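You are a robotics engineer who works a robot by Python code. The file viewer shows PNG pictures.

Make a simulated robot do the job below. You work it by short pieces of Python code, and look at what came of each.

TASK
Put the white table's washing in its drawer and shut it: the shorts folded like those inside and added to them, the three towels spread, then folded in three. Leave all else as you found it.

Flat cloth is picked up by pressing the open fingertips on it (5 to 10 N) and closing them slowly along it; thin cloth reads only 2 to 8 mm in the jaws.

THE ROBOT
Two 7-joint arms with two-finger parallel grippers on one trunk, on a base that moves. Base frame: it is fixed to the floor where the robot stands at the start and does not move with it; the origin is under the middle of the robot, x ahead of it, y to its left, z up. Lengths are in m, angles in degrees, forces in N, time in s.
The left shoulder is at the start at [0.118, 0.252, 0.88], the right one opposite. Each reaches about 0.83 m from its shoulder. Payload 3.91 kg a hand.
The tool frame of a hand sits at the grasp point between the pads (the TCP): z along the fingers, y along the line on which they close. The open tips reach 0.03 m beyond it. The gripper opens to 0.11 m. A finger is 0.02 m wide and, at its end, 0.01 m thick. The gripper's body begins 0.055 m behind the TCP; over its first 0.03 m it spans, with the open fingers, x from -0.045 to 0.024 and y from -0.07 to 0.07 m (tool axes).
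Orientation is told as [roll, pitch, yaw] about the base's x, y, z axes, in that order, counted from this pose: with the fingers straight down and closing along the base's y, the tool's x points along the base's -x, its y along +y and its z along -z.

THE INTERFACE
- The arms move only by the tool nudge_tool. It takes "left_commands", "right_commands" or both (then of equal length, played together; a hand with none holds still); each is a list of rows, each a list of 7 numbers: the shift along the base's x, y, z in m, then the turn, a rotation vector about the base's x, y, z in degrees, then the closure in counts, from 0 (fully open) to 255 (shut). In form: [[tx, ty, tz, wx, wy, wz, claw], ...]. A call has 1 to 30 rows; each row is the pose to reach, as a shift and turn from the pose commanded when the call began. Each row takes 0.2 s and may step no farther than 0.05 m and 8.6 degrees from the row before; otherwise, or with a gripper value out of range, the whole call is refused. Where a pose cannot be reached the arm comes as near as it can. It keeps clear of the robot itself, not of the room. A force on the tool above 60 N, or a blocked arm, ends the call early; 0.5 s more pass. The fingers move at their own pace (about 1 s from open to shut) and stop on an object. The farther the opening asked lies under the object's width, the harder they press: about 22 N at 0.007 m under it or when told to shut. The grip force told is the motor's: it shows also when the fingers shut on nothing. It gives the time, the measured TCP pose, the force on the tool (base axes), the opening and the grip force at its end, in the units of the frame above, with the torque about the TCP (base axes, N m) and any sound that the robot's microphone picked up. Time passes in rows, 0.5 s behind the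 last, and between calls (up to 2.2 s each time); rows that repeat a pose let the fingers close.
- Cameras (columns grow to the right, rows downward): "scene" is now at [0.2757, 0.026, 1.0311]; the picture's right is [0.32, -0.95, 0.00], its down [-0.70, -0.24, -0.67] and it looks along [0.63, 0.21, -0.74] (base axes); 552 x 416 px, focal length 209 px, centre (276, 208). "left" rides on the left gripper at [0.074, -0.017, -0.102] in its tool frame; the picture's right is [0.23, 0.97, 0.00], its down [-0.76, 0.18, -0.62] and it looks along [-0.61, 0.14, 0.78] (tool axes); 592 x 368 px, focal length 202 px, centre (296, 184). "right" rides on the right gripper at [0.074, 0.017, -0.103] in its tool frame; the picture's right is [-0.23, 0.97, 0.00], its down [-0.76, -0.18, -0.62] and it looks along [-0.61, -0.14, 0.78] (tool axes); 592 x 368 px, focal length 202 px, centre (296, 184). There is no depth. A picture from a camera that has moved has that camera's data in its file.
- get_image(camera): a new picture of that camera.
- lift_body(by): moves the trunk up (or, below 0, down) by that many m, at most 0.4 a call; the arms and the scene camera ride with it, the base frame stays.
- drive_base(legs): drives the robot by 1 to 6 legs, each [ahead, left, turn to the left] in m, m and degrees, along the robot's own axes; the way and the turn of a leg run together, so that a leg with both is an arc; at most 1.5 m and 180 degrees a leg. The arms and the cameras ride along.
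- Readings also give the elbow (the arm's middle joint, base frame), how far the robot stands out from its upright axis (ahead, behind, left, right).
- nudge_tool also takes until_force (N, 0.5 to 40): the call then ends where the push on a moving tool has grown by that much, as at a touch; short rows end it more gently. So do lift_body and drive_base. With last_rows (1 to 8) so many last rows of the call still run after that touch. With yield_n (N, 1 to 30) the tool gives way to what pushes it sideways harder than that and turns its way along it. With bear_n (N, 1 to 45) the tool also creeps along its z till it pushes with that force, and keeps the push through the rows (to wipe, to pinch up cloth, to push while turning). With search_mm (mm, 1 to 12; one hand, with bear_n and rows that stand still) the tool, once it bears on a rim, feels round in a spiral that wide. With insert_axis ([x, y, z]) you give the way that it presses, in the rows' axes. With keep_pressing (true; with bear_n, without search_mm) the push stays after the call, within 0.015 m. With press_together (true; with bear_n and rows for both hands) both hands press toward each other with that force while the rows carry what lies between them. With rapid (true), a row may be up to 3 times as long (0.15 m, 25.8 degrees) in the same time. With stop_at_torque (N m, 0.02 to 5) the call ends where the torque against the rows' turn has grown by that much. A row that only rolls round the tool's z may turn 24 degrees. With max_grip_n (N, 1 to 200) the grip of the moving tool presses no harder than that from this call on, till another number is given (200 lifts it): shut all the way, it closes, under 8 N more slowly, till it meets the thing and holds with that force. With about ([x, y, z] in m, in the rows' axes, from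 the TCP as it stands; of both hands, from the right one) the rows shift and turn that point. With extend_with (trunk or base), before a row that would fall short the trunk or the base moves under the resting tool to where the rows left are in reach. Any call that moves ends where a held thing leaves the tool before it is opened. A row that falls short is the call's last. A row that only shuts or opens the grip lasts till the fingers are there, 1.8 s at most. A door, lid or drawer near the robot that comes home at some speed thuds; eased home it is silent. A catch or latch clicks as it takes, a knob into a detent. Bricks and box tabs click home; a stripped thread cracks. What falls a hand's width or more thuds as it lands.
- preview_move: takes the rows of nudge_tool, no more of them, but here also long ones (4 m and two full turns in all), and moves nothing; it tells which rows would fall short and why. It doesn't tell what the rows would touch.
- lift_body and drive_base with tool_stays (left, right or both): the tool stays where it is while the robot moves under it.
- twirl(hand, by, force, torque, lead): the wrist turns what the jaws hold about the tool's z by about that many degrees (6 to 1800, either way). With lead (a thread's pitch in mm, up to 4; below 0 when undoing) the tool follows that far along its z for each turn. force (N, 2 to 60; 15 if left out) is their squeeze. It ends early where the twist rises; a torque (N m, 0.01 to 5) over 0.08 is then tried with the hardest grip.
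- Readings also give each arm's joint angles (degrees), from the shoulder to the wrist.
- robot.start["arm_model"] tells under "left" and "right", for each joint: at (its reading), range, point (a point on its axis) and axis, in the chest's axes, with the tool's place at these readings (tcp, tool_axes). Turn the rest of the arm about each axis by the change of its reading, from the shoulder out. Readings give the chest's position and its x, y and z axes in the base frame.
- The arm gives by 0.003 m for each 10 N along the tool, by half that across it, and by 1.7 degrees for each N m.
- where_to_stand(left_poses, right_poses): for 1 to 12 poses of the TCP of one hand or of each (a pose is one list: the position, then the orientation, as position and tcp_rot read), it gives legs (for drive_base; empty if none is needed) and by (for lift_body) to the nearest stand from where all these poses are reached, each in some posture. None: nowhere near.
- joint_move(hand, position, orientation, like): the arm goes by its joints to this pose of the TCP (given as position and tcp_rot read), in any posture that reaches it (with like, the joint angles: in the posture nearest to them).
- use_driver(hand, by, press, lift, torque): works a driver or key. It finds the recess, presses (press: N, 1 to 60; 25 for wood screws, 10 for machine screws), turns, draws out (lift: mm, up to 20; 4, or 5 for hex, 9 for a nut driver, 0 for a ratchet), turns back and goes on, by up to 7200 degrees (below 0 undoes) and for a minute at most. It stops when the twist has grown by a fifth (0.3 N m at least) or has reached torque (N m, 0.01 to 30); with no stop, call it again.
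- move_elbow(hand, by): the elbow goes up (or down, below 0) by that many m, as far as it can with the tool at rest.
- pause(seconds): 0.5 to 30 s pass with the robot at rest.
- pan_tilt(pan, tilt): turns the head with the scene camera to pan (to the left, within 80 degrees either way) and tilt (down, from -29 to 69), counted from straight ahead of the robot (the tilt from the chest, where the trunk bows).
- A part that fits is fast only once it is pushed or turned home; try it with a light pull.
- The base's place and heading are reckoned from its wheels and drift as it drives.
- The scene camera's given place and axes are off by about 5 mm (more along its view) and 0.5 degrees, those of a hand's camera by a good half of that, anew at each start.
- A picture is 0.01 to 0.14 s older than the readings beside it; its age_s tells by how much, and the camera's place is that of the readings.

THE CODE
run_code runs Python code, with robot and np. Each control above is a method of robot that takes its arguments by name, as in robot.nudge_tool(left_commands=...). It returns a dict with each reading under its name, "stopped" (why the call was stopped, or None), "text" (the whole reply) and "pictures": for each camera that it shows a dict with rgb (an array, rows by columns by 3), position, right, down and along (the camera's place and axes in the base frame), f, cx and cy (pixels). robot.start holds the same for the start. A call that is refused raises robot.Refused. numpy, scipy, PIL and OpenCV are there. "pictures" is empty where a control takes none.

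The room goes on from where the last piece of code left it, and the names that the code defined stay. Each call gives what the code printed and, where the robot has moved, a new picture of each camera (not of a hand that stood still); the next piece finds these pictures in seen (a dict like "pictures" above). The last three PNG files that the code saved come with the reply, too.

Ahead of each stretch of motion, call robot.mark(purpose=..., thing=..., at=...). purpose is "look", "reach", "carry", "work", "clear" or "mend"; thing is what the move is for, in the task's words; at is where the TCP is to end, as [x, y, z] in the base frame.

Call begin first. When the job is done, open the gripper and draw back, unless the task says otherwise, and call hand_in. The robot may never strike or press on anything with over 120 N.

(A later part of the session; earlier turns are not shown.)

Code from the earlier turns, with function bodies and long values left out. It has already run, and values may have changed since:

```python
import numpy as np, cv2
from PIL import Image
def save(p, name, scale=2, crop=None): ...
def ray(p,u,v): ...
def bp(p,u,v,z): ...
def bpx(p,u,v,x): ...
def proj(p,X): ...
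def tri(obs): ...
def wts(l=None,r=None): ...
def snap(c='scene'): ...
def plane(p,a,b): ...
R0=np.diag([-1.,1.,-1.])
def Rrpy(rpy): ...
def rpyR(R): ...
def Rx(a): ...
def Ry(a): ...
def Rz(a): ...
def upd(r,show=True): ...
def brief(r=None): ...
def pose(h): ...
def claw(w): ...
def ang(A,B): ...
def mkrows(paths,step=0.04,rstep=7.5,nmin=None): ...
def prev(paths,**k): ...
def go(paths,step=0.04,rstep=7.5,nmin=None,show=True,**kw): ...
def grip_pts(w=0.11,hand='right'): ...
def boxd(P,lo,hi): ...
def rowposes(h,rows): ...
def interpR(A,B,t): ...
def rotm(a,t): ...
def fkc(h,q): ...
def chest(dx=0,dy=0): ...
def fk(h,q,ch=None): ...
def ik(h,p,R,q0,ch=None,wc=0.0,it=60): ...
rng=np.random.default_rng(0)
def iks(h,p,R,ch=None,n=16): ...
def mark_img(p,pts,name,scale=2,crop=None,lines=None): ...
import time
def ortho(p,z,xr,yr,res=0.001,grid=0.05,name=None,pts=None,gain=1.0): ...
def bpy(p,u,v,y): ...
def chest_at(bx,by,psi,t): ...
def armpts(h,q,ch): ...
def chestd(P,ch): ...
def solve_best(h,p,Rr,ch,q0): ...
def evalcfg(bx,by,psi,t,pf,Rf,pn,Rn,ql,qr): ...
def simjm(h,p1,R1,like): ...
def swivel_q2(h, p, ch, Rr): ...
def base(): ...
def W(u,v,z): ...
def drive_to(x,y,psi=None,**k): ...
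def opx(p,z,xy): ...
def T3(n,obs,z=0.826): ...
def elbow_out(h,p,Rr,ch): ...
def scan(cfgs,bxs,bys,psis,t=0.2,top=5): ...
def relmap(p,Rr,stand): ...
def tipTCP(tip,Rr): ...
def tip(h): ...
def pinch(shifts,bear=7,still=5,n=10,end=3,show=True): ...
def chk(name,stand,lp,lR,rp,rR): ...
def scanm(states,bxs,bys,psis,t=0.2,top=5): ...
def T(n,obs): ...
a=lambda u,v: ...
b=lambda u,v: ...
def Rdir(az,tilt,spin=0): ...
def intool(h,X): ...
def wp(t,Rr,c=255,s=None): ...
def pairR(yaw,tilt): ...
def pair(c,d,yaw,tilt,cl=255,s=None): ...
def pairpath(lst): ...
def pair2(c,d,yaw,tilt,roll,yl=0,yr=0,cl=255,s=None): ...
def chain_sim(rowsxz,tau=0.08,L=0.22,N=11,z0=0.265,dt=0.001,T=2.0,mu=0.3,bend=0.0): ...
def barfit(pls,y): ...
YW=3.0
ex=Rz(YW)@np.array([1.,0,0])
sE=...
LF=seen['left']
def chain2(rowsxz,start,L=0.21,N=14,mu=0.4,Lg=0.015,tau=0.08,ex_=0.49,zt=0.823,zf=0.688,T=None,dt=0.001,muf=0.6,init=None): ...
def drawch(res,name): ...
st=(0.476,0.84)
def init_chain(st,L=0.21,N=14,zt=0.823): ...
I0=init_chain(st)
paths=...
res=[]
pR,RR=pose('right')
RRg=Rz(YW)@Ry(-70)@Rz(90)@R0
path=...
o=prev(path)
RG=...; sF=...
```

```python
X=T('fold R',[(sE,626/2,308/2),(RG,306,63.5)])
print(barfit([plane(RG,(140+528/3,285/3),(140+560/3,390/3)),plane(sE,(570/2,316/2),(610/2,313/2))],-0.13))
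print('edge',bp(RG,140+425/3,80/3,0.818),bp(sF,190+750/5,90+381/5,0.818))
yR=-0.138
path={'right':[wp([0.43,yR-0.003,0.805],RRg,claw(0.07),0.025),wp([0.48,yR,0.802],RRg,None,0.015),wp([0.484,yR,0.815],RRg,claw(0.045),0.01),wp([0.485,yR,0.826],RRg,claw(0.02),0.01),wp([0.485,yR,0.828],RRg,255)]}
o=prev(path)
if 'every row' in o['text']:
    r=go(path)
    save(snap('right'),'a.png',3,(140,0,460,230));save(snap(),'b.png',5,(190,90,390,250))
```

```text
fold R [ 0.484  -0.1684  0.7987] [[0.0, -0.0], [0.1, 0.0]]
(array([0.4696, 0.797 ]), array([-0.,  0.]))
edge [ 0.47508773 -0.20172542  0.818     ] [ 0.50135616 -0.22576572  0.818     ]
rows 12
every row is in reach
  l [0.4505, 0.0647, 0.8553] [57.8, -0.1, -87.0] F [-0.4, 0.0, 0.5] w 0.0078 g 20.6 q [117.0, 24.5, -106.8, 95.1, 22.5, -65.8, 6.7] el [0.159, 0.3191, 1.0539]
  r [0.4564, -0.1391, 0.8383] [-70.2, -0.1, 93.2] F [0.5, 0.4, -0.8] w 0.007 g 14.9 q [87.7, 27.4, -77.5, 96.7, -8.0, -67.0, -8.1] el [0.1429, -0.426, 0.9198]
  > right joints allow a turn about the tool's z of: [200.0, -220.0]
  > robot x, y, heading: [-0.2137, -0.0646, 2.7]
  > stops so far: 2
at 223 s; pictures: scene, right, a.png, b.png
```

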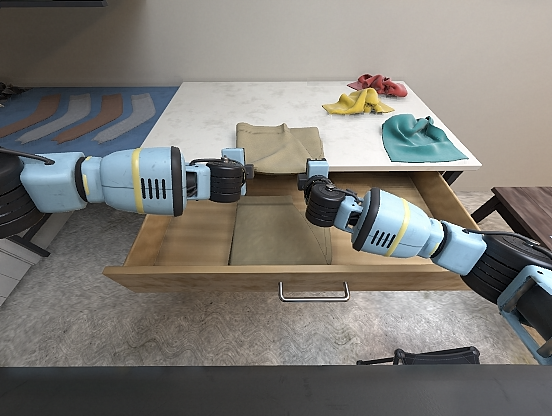

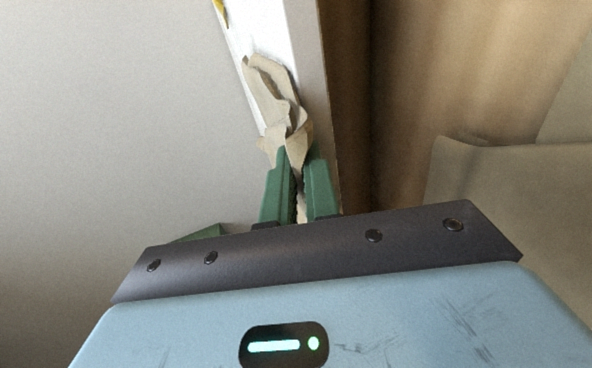

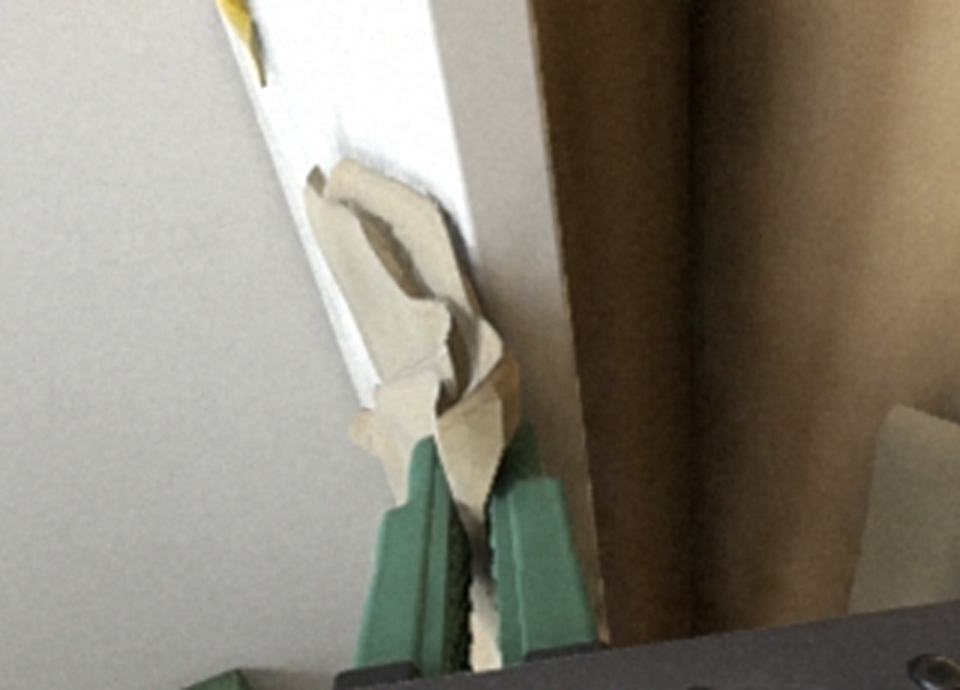

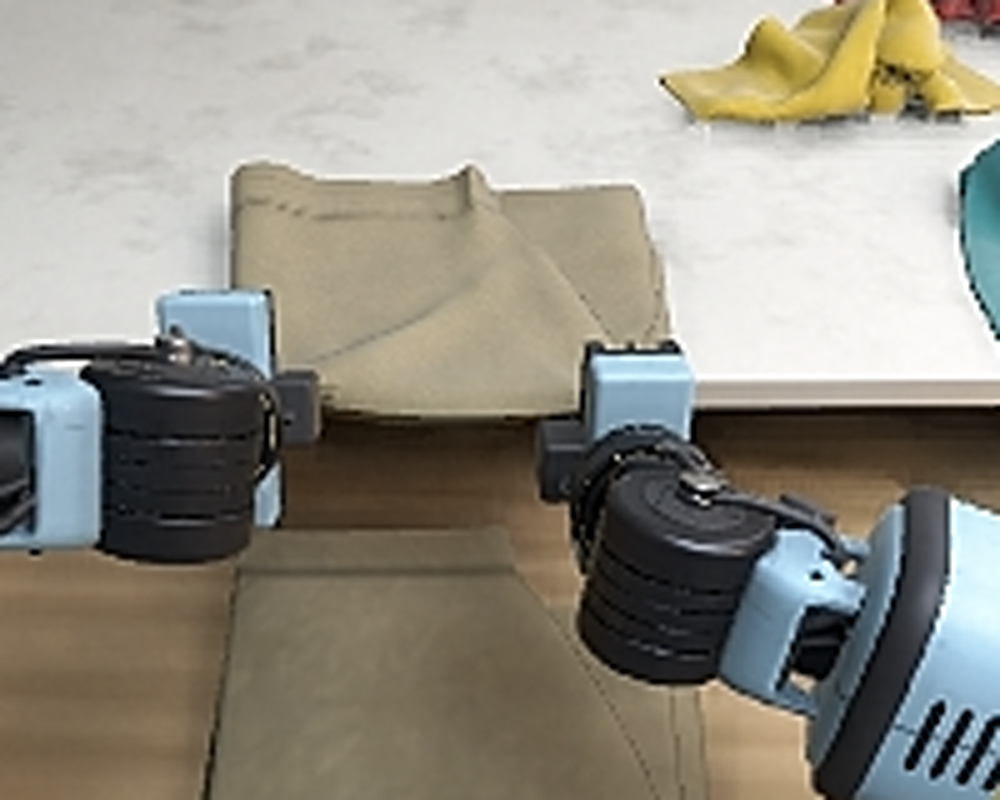

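```python
dS=np.linalg.norm((tip('left')-tip('right'))[:2]);cS=(tip('left')+tip('right'))/2;print(dS,cS)
def cy(x): return cS[1]+0.003+(x-cS[0])*np.tan(np.radians(YW))
path=pairpath([pair([0.485,cy(0.485),0.92],dS,YW,45,255,0.02),pair([0.465,cy(0.465),1.0],dS,YW,28,255,0.02),pair([0.40,cy(0.40),1.025],dS,YW,20,255,0.016),pair([0.33,cy(0.33),0.935],dS,YW,18,255,0.016)])
o=prev(path)
if 'every row' in o['text']:
    robot.mark(purpose="carry", thing="shorts", at=[0.27,0.055,0.76])
    r=go(path)
    save(snap('right'),'b.png',2);save(snap(),'c.png',3,(130,60,450,330))
st=(0.33,0.935);I0=np.stack([np.full(15,st[0]),st[1]-0.015*np.arange(15)],1)
paths={'p1':[(0.39,0.935),(0.45,0.93),(0.37,0.84),(0.295,0.755),(0.28,0.735)],
       'p2':[(0.385,0.935),(0.44,0.92),(0.37,0.81),(0.29,0.74),(0.28,0.735)],
       'p3':[(0.40,0.935),(0.46,0.90),(0.38,0.79),(0.295,0.74),(0.28,0.735)],
       'p4':[(0.40,0.935),(0.47,0.93),(0.39,0.83),(0.31,0.755),(0.28,0.735)]}
res=[]
for nm,pth in paths.items():
    for tau,Lg in((0.05,0.012),(0.085,0.015),(0.12,0.012)): res.append((f'{nm} tau{tau} Lg{Lg}',chain2(pth,st,tau=tau,Lg=Lg,init=I0,zf=0.685)))
drawch(res,'a.png')
```

```text
0.20369449445144647 [ 0.48021694 -0.03575296  0.83372581]
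rows 24
every row is in reach
  l [0.3158, 0.0605, 0.9632] [18.1, -0.1, -87.2] F [-0.5, -0.2, -0.6] w 0.0074 g 20.0 q [131.6, 29.7, -93.2, 106.6, 82.0, -85.2, -12.5] el [0.1431, 0.3449, 1.1421]
  r [0.3265, -0.1426, 0.9638] [-18.1, 0.5, 92.9] F [-0.1, 0.3, -1.6] w 0.0066 g 14.4 q [116.5, 29.0, -74.9, 106.7, 72.2, -99.4, -16.6] el [0.1851, -0.4329, 1.072]
  > left joints allow a turn about the tool's z of: [160.0, -190.0]
  > right joints allow a turn about the tool's z of: [190.0, -150.0]
  > robot x, y, heading: [-0.2137, -0.0646, 2.7]
  > stops so far: 2
at 230 s; pictures: scene, right, left, b.png, c.png, a.png
```

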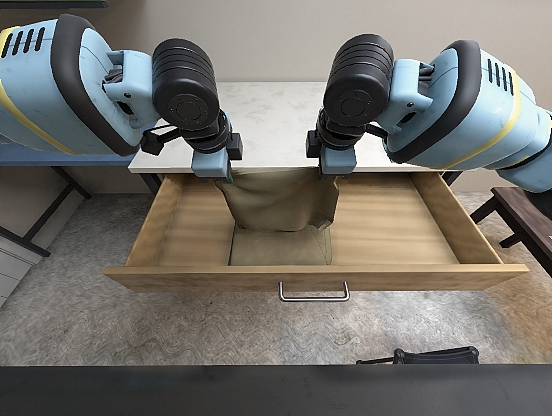

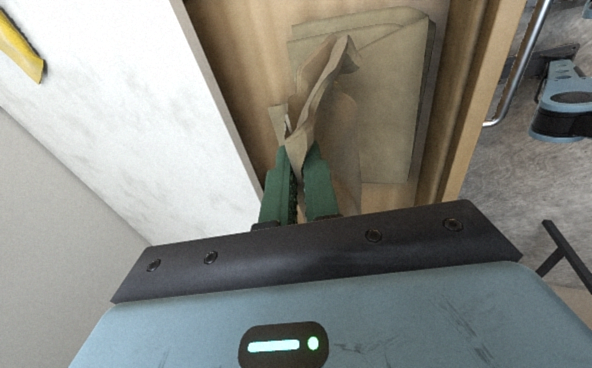

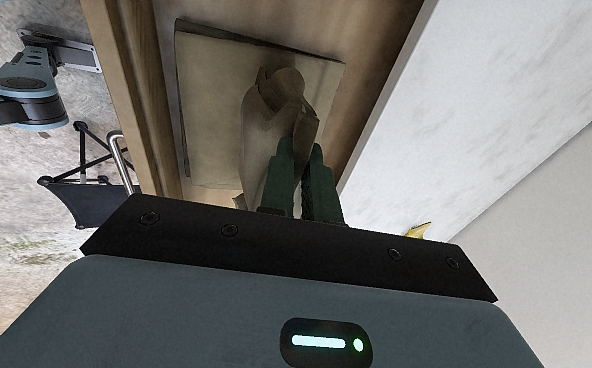

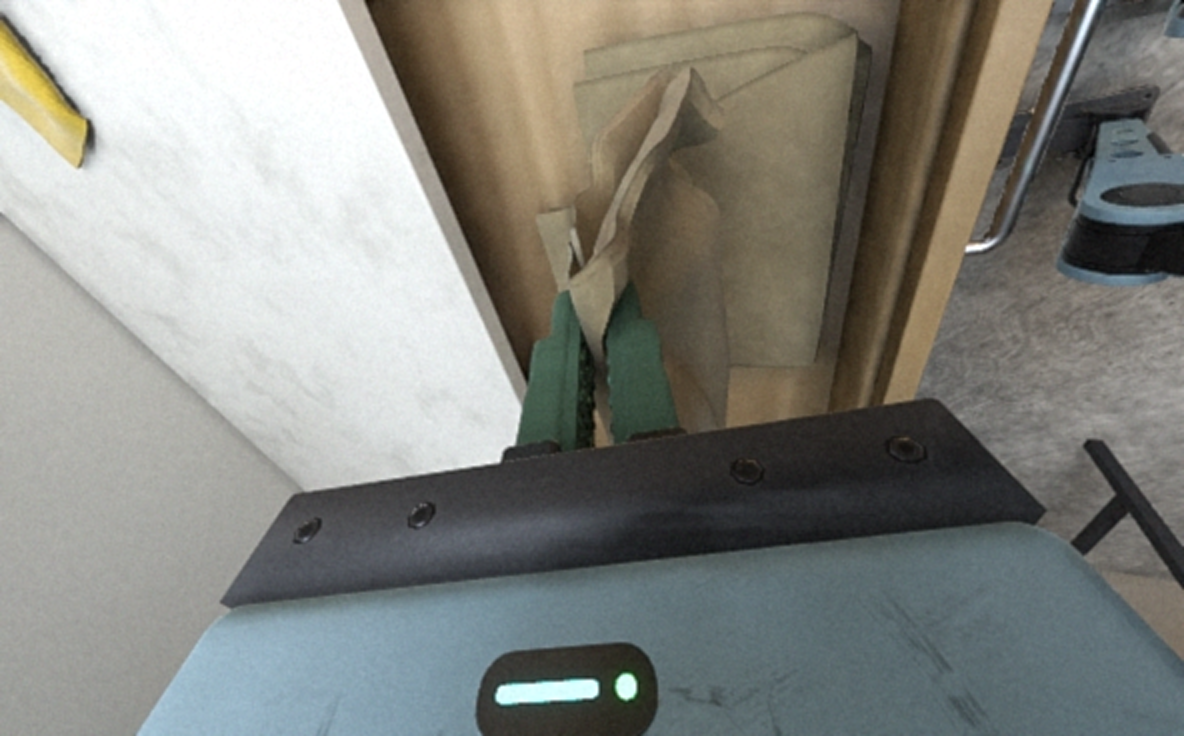

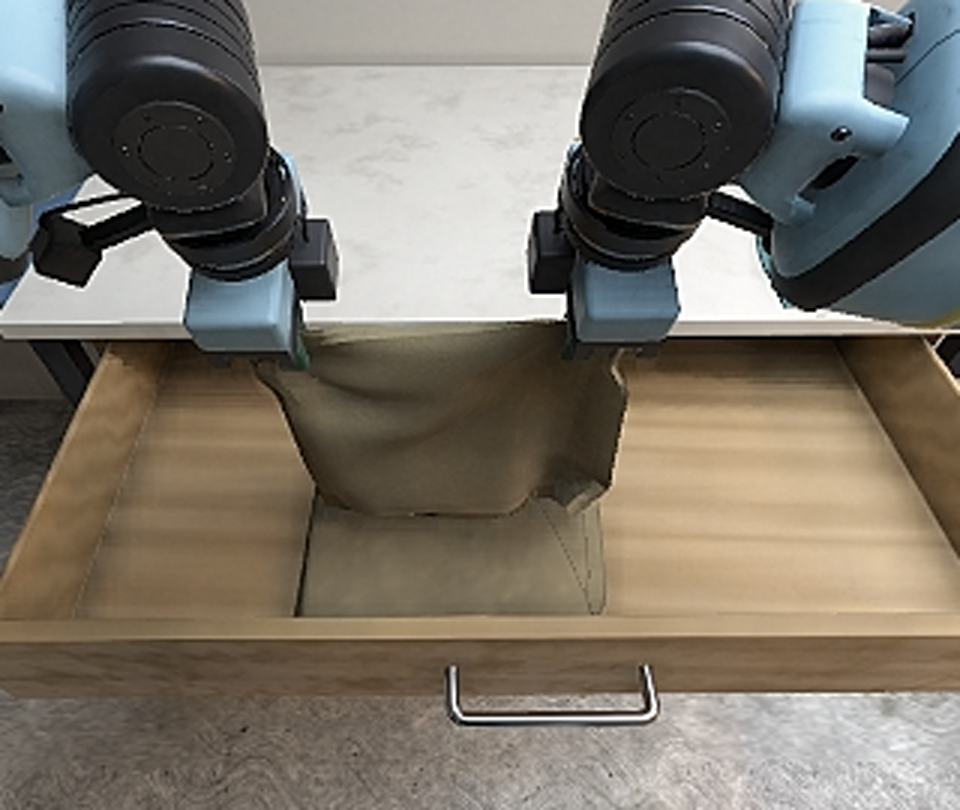

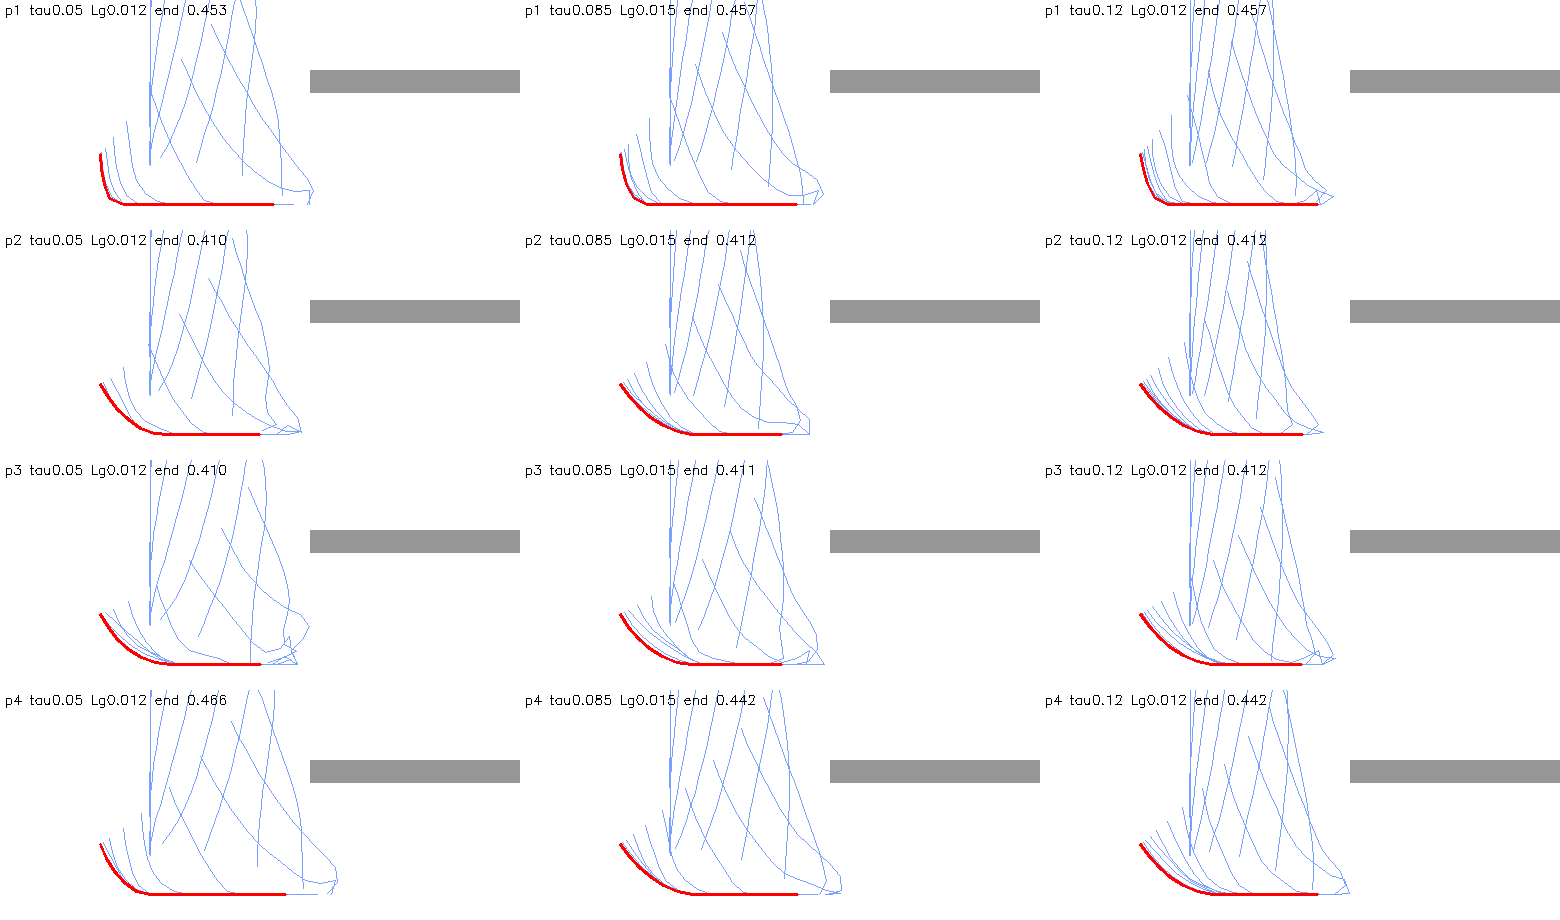

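```python
def batch(PP,st,tau,L=0.21,N=10,Lg=0.014,zf=0.685,dt=0.002,muf=0.6,damp=1.5,edge=(0.49,0.79,0.825)):
    B,K,_=PP.shape;t=np.arange(0,K*0.2+0.5,dt);l=L/N
    P=np.concatenate([np.tile(np.array(st)[None,None],(B,1,1)),PP],1)
    X=np.tile(np.stack([np.full(N+1,st[0]),st[1]-l*np.arange(N+1)],1)[None],(B,1,1));V=np.zeros_like(X);kb=9.81*Lg**3/l**4
    f1=P[:,0].copy();f2=f1.copy();touch=np.zeros(B,bool);an=np.zeros(B);tx=np.zeros(B);clr=np.ones(B);back=np.zeros(B)
    for ti in t:
        k=min(int(ti/0.2),K-1);s=min((ti-k*0.2)/0.2,1);H=P[:,k]*(1-s)+P[:,k+1]*s
        f1+=(H-f1)*dt/tau;f2+=(f1-f2)*dt/tau
        c=X[:,:-2]-2*X[:,1:-1]+X[:,2:];A=np.zeros_like(X);A[:,:-2]-=kb*c;A[:,1:-1]+=2*kb*c;A[:,2:]-=kb*c;A[...,1]-=9.81
        V+=A*dt;V*=1-damp*dt;Xn=X+V*dt
        for it in range(8):
            Xn[:,0]=f2
            for s_ in(0,1):
                a=np.arange(s_,N,2);d=Xn[:,a+1]-Xn[:,a];n=np.linalg.norm(d,axis=2,keepdims=True);cc=(n-l)*d/n
                w=np.where(a==0,0,0.5)[None,:,None];Xn[:,a]+=w*cc;Xn[:,a+1]-=(1-w)*cc
        pen=np.maximum(zf-Xn[...,1],0);hit=(pen>0).any(1);new=hit&~touch
        d=Xn[:,-1]-Xn[:,-3];an[new]=np.degrees(np.arctan2(d[new,0],-d[new,1]));tx[new]=Xn[new,-1,0];touch|=hit
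        Xn[...,1]+=pen;dx=Xn[...,0]-X[...,0];Xn[...,0]-=np.sign(dx)*np.minimum(np.abs(dx),muf*pen)
        back=np.where(touch,np.maximum(back,(Xn[:,-4:-1,0]-Xn[:,-3:,0]).max(1)/l+1),back)
        if edge: clr=np.minimum(clr,np.hypot(np.maximum(edge[0]-Xn[...,0],0),Xn[...,1]-np.clip(Xn[...,1],edge[1],edge[2])).min(1))
        V=(Xn-X)/dt;X=Xn
    return an,tx,clr,back,X
def search(st,fin,K,xr,zr,taus=(0.05,0.085,0.12),iters=5,B=500,xend=None,**kw):
    mu=np.array([[np.mean(xr),np.mean(zr)]]*K);mu[:,1]=np.linspace(zr[1]-0.02,fin[1]+0.05,K);sg=np.full((K,2),0.06);best=None
    for it in range(iters):
        PP=mu+sg*rng.standard_normal((B,K,2));PP[...,0]=np.clip(PP[...,0],*xr);PP[...,1]=np.clip(PP[...,1],*zr)
        if best is not None: PP[0]=best[1][:K]
        PP=np.concatenate([PP,np.tile(np.array(fin)[None,None],(B,1,1))],1)
        stp=np.linalg.norm(np.diff(np.concatenate([np.tile(np.array(st)[None,None],(B,1,1)),PP],1),axis=1),axis=2)
        sc=np.full(B,1e9);info=[]
        for tau in taus:
            an,tx,clr,back,X=batch(PP,st,tau,**kw)
            s=-np.abs(np.minimum(an,70)-70)-np.maximum(an-95,0)-3000*np.maximum(0.006-clr,0)-40*np.maximum(back-0.75,0)
            if xend: s-=300*np.abs(X[:,-1,0]-xend)
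            sc=np.minimum(sc,s);info.append((an,tx,clr,back,X[:,-1,0]))
        sc-=2000*np.maximum(stp-0.145,0).sum(1)+100*np.maximum(stp[:,-1]-0.06,0)
        o=np.argsort(-sc)[:40];mu=PP[o,:K].mean(0);sg=PP[o,:K].std(0)+0.004;i=o[0]
        best=(sc[i],PP[i].copy(),[[round(float(v[i]),3) for v in inf] for inf in info])
    print(round(best[0],1),np.round(best[1],3).tolist(),best[2]);return best[1]
t0=time.time()
bp1=search((0.33,0.935),(0.278,0.74),4,(0.27,0.47),(0.74,1.02),iters=7,xend=0.455)
bp2=search((0.33,0.935),(0.278,0.74),5,(0.27,0.47),(0.74,1.02),iters=7,xend=0.455)
print(time.time()-t0)
res=[]
for nm,pth in(('b1',bp1),('b2',bp2)):
    for tau,Lg in((0.05,0.012),(0.085,0.015),(0.12,0.012)): res.append((f'{nm} tau{tau} Lg{Lg}',chain2(pth,st,tau=tau,Lg=Lg,init=I0,zf=0.685)))
drawch(res,'a.png')
```

```text
-15.5 [[0.37, 0.972], [0.468, 0.926], [0.337, 0.872], [0.319, 0.747], [0.278, 0.74]] [[108.94, 0.455, 0.031, 0.082, 0.453], [75.087, 0.472, 0.046, 0.117, 0.461], [54.48, 0.469, 0.059, 0.334, 0.455]]
-15.9 [[0.372, 0.988], [0.47, 0.902], [0.331, 0.866], [0.37, 0.778], [0.288, 0.748], [0.278, 0.74]] [[107.427, 0.448, 0.029, 0.088, 0.444], [75.617, 0.472, 0.049, 0.148, 0.463], [55.36, 0.47, 0.062, 0.381, 0.459]]
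120.28620481491089
at 230 s; pictures: a.png
```

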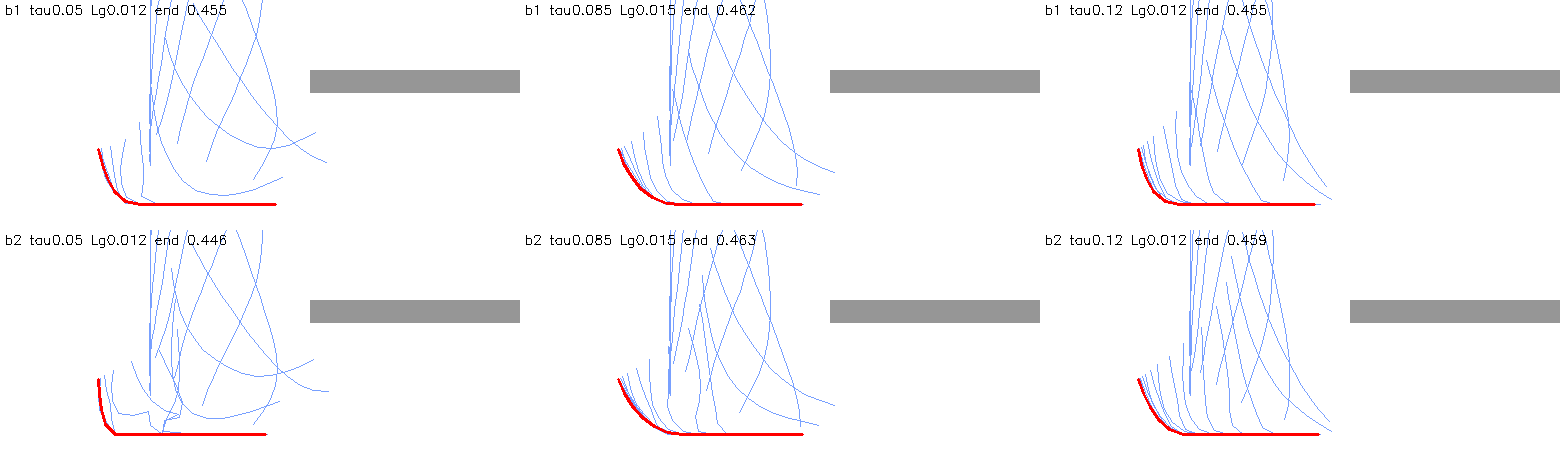

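```python
import time
s=snap('scene');l=snap('left');r_=snap('right')
save(s,'s.png',2);save(l,'l.png',2);save(r_,'r.png',2)
brief()
print(tip('left'),tip('right'))
rows=[[float((x-0.33)*ex[0]),float((x-0.33)*ex[1]),float(z-0.935),0,0,0,255] for x,z in bp1]
print(np.round(rows,3))
print(robot.preview_move(left_commands=rows,right_commands=rows)['text'])
```

```text
l [0.3158, 0.0605, 0.9632] [18.1, -0.1, -87.2] F [-0.5, -0.2, -0.6] w 0.0074 g 20.0 q [131.6, 29.7, -93.2, 106.6, 82.0, -85.2, -12.5] el [0.1431, 0.3449, 1.1421]
  r [0.3265, -0.1426, 0.9638] [-18.1, 0.5, 92.9] F [-0.1, 0.3, -1.6] w 0.0066 g 14.4 q [116.5, 29.0, -74.9, 106.7, 72.2, -99.4, -16.6] el [0.1851, -0.4329, 1.072]
[0.3251116  0.06090558 0.93468457] [ 0.33582095 -0.14237698  0.93528561]
[[ 4.00e-02  2.00e-03  3.70e-02  0.00e+00  0.00e+00  0.00e+00  2.55e+02]
 [ 1.38e-01  7.00e-03 -9.00e-03  0.00e+00  0.00e+00  0.00e+00  2.55e+02]
 [ 7.00e-03  0.00e+00 -6.30e-02  0.00e+00  0.00e+00  0.00e+00  2.55e+02]
 [-1.10e-02 -1.00e-03 -1.88e-01  0.00e+00  0.00e+00  0.00e+00  2.55e+02]
 [-5.20e-02 -3.00e-03 -1.95e-01  0.00e+00  0.00e+00  0.00e+00  2.55e+02]]
every row is in reach
at 231 s; pictures: scene, s.png, l.png, r.png
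```

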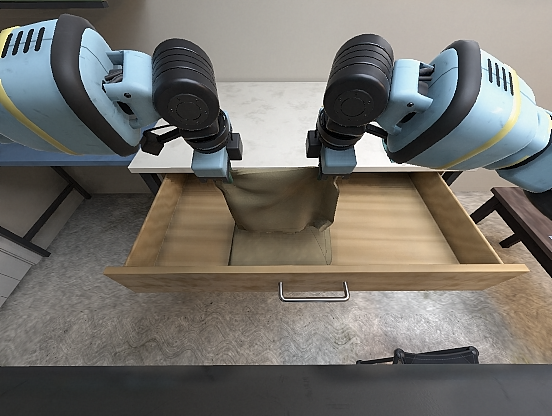

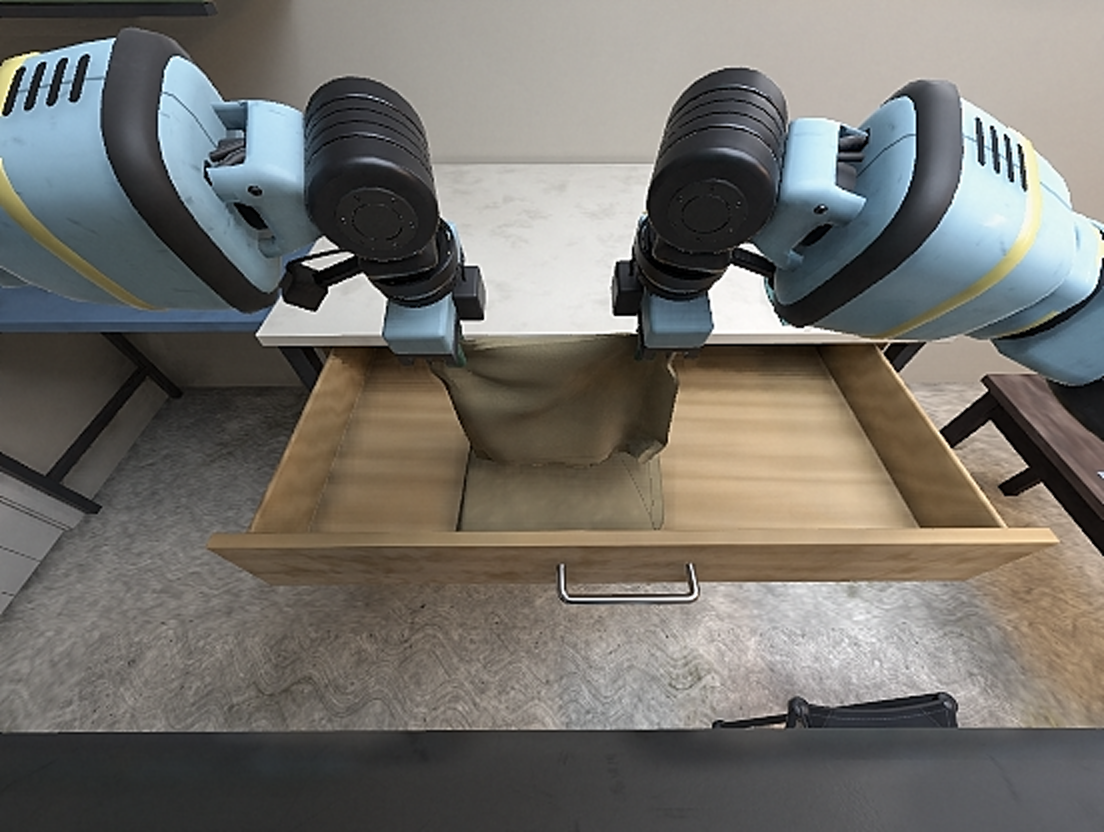

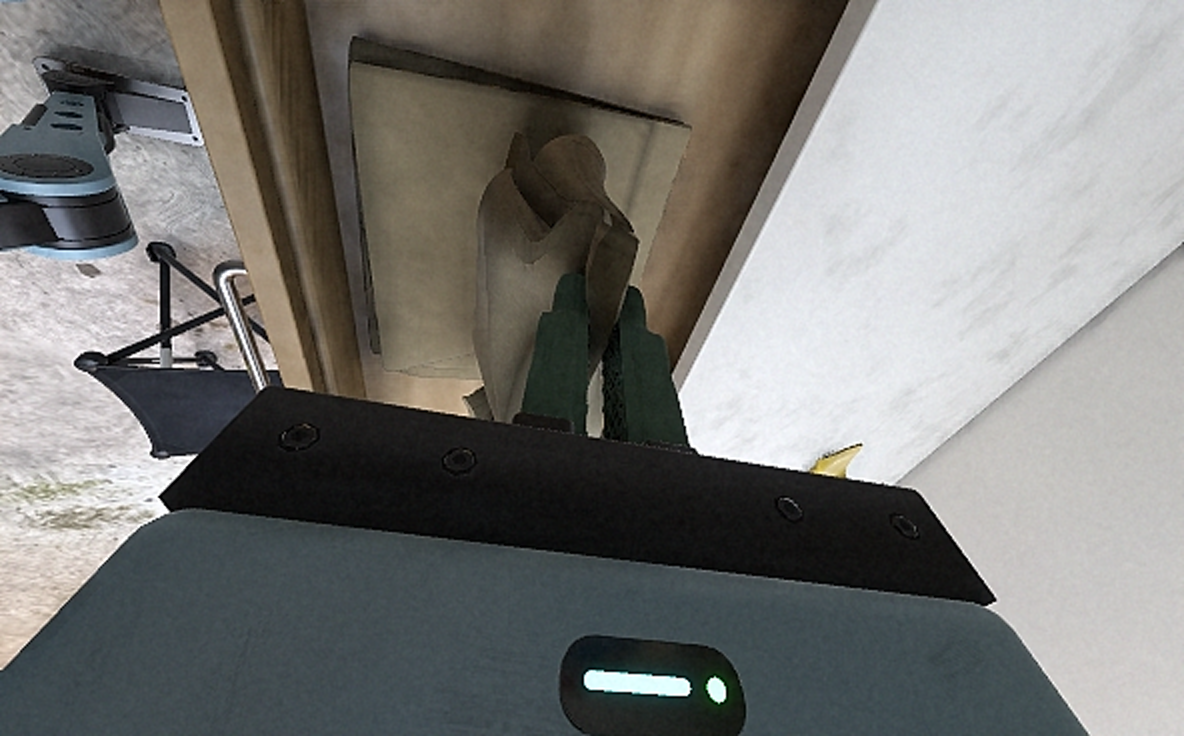

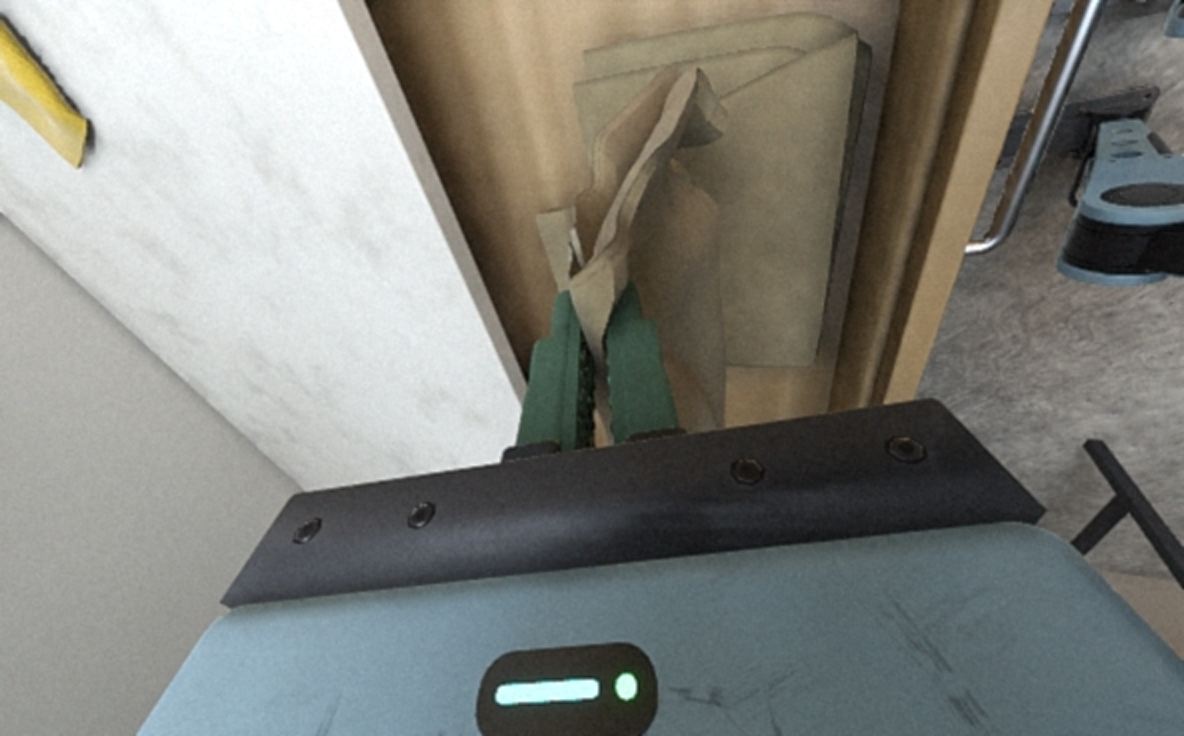

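```python
robot.mark(purpose='carry',thing='the folded shorts, onto those in the drawer',at=[0.265,0.058,0.768])
r=upd(robot.nudge_tool(left_commands=rows,right_commands=rows,rapid=True))
s=snap('scene');l=snap('left');r_=snap('right')
save(s,'s.png',4,crop=(150,120,420,320));save(l,'l.png',2);save(r_,'r.png',2)
print(tip('left'),tip('right'))
```

```text
l [0.2631, 0.0583, 0.7685] [18.0, -0.2, -87.2] F [-0.4, -0.5, 0.7] w 0.0074 g 20.7 q [114.6, 29.4, -107.3, 113.4, 57.7, -73.4, 2.3] el [0.146, 0.344, 1.042]
  r [0.2742, -0.145, 0.7688] [-17.9, 0.4, 92.8] F [0.0, 0.2, -0.1] w 0.0066 g 15.2 q [98.7, 32.0, -88.8, 113.5, 50.8, -85.8, -7.4] el [0.1581, -0.4491, 0.972]
  > left joints allow a turn about the tool's z of: [190.0, -250.0]
  > right joints allow a turn about the tool's z of: [250.0, -190.0]
  > robot x, y, heading: [-0.2137, -0.0646, 2.7]
  > stops so far: 2
[0.27236431 0.05865339 0.73996848] [ 0.28341943 -0.14474863  0.74025286]
at 234 s; pictures: scene, right, left, s.png, l.png, r.png
```

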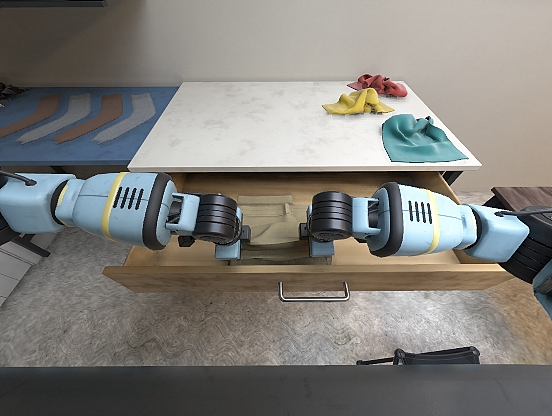

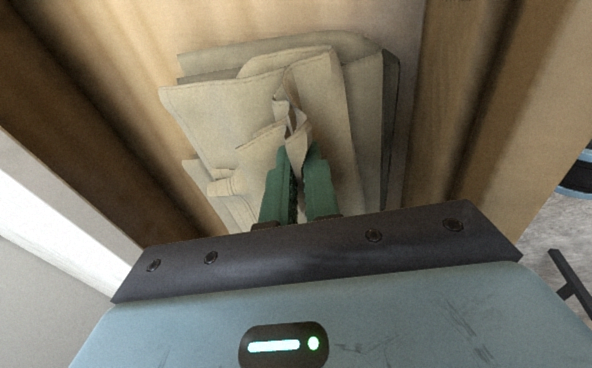

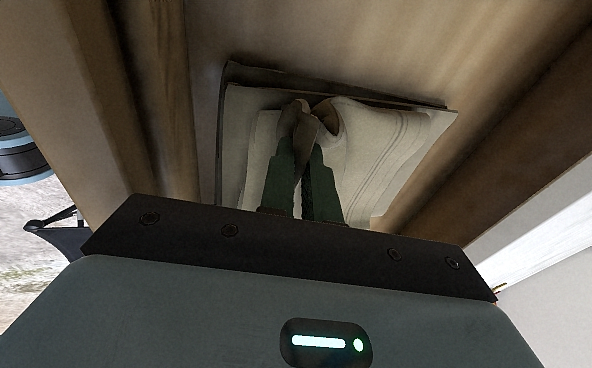

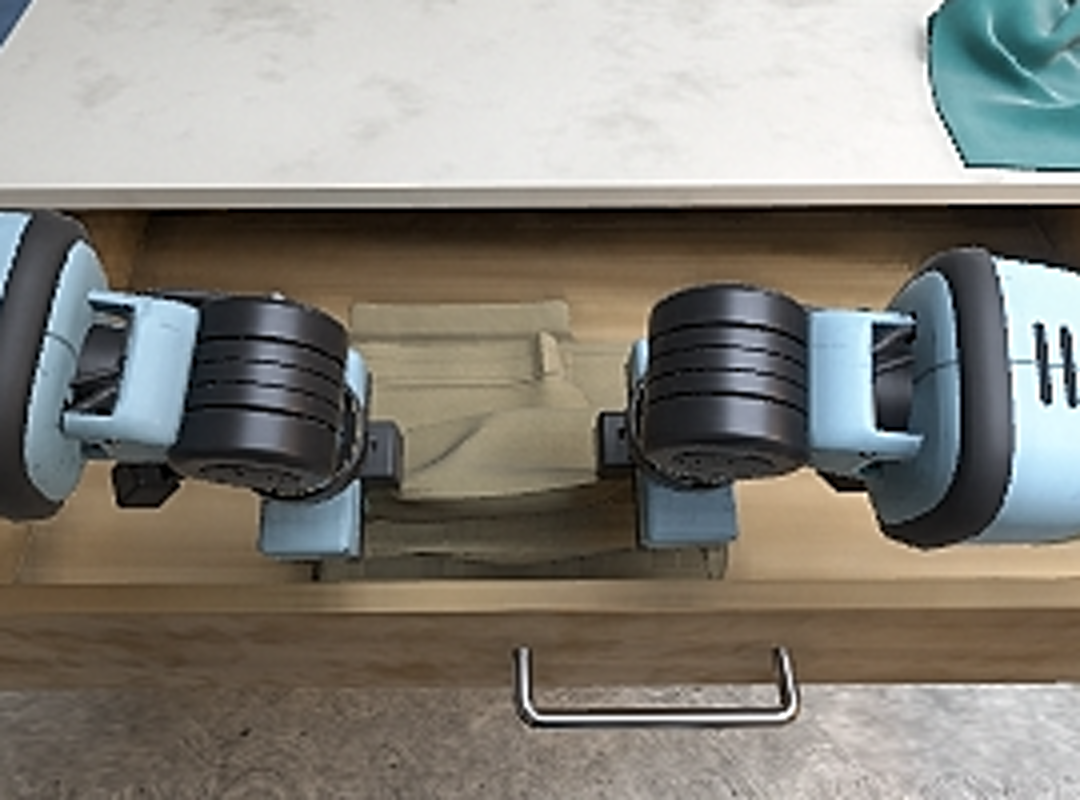

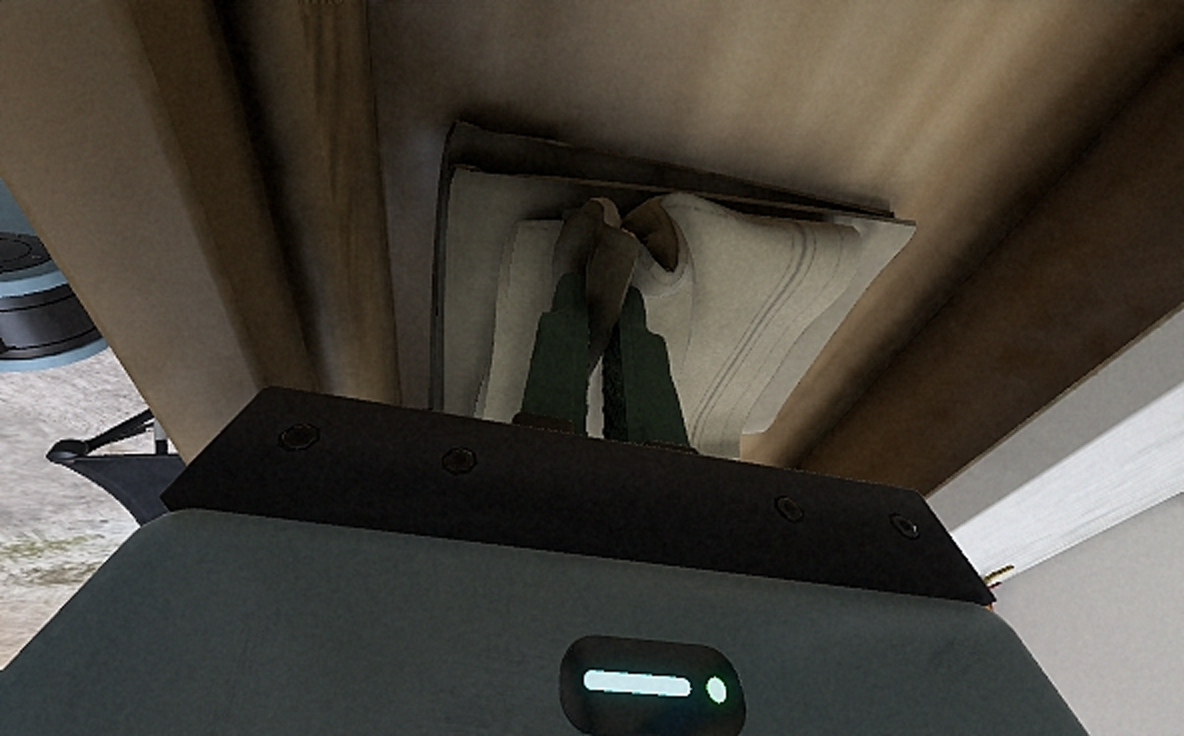

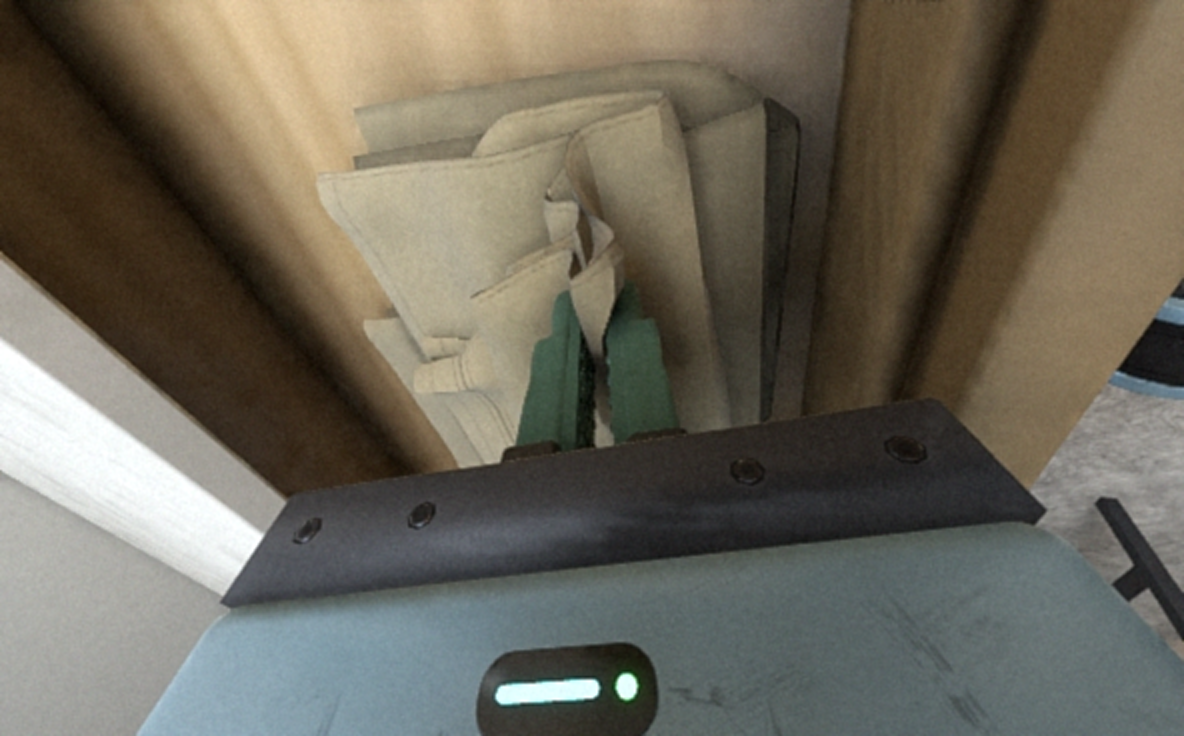

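```python
a=ortho(l,0.69,(0.18,0.58),(-0.28,0.18),res=0.0005,gain=2.0,name='l.png')
a=ortho(r_,0.69,(0.18,0.58),(-0.28,0.18),res=0.0005,gain=1.2,name='r.png')
a=ortho(s,0.69,(0.18,0.58),(-0.28,0.18),res=0.0005,gain=1.4,name='s.png')
print(l['position'],r_['position'],s['position'])
```

```text
[0.2108 0.1293 0.8601] [ 0.2302 -0.2208  0.8612] [-1.0000e-03 -5.3300e-02  1.2435e+00]
at 234 s; pictures: l.png, r.png, s.png
```

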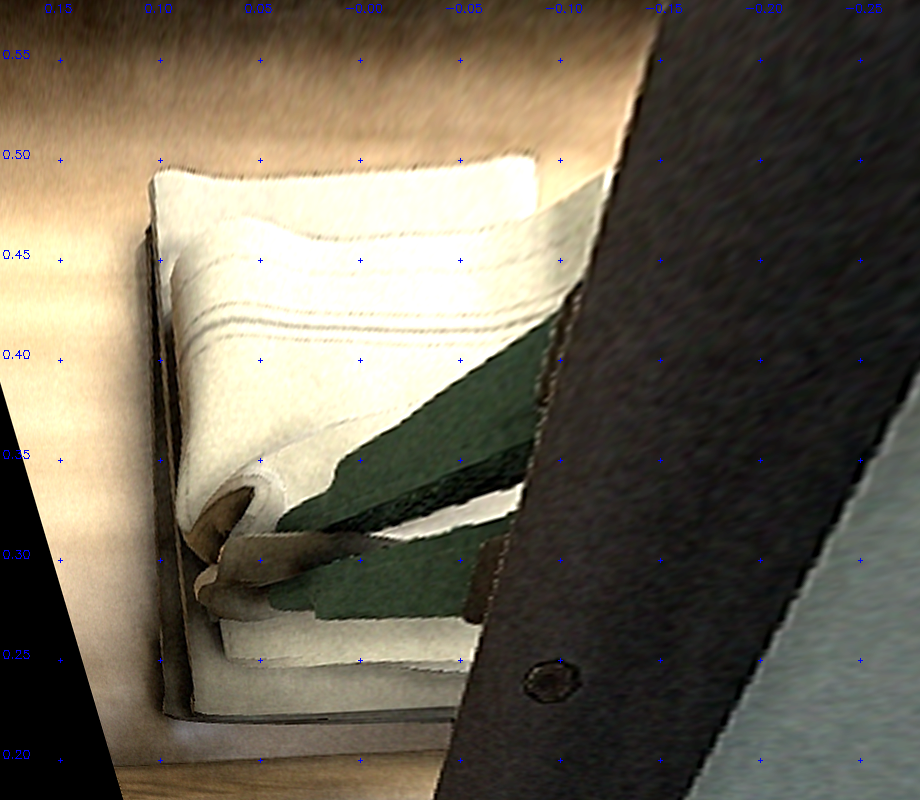

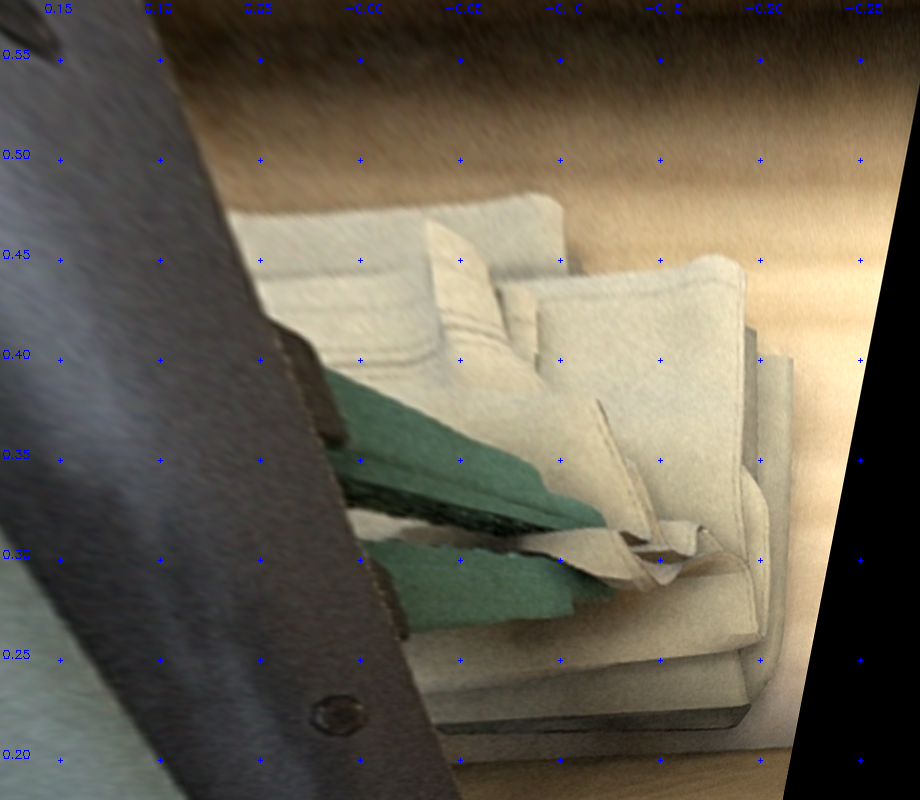

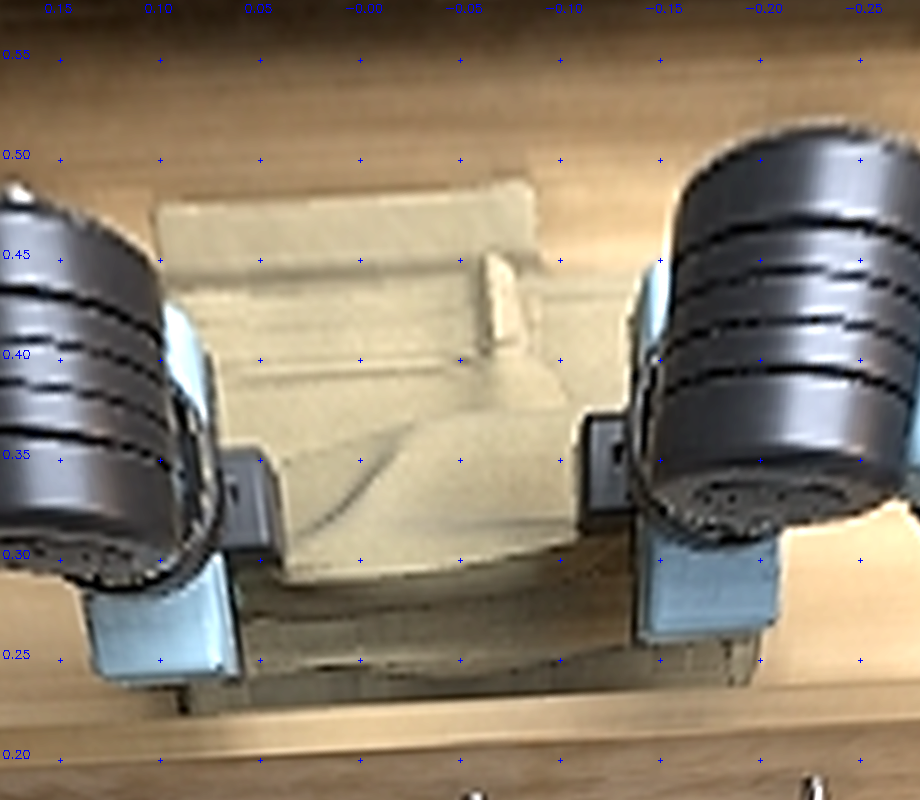

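```python
for L in (0.21,0.225,0.24):
    for tau in (0.04,0.06,0.085,0.11,0.13):
        an,tx,clr,back,X=batch(np.array([bp1]),(0.33,0.935),tau,L=L,N=12,zf=0.69)
        print(L,tau,'ang %.0f tx %.3f clr %.3f back %.2f end %.3f minx %.3f'%(an[0],tx[0],clr[0],back[0],X[0,-1,0],X[0,:,0].min()))
```

```text
0.21 0.04 ang 125 tx 0.447 clr 0.013 back 0.25 end 0.450 minx 0.278
0.21 0.06 ang 99 tx 0.465 clr 0.035 back 0.06 end 0.460 minx 0.278
0.21 0.085 ang 77 tx 0.476 clr 0.045 back 0.07 end 0.464 minx 0.278
0.21 0.11 ang 61 tx 0.476 clr 0.055 back 0.21 end 0.461 minx 0.279
0.21 0.13 ang 51 tx 0.469 clr 0.062 back 0.33 end 0.456 minx 0.281
0.225 0.04 ang 127 tx 0.464 clr 0.029 back 0.33 end 0.468 minx 0.278
0.225 0.06 ang -10 tx 0.460 clr 0.038 back 1.28 end 0.475 minx 0.278
0.225 0.085 ang -8 tx 0.447 clr 0.049 back 1.37 end 0.473 minx 0.278
0.225 0.11 ang 0 tx 0.443 clr 0.059 back 2.01 end 0.441 minx 0.279
0.225 0.13 ang 6 tx 0.440 clr 0.066 back 2.00 end 0.439 minx 0.281
0.24 0.04 ang -25 tx 0.400 clr 0.033 back 1.92 end 0.488 minx 0.278
0.24 0.06 ang -25 tx 0.397 clr 0.041 back 2.01 end 0.450 minx 0.278
0.24 0.085 ang -23 tx 0.395 clr 0.050 back 2.00 end 0.440 minx 0.278
0.24 0.11 ang -20 tx 0.393 clr 0.060 back 2.01 end 0.414 minx 0.279
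0.24 0.13 ang -17 tx 0.391 clr 0.066 back 2.00 end 0.409 minx 0.281
at 234 s; pictures: none, as the robot has not moved
```

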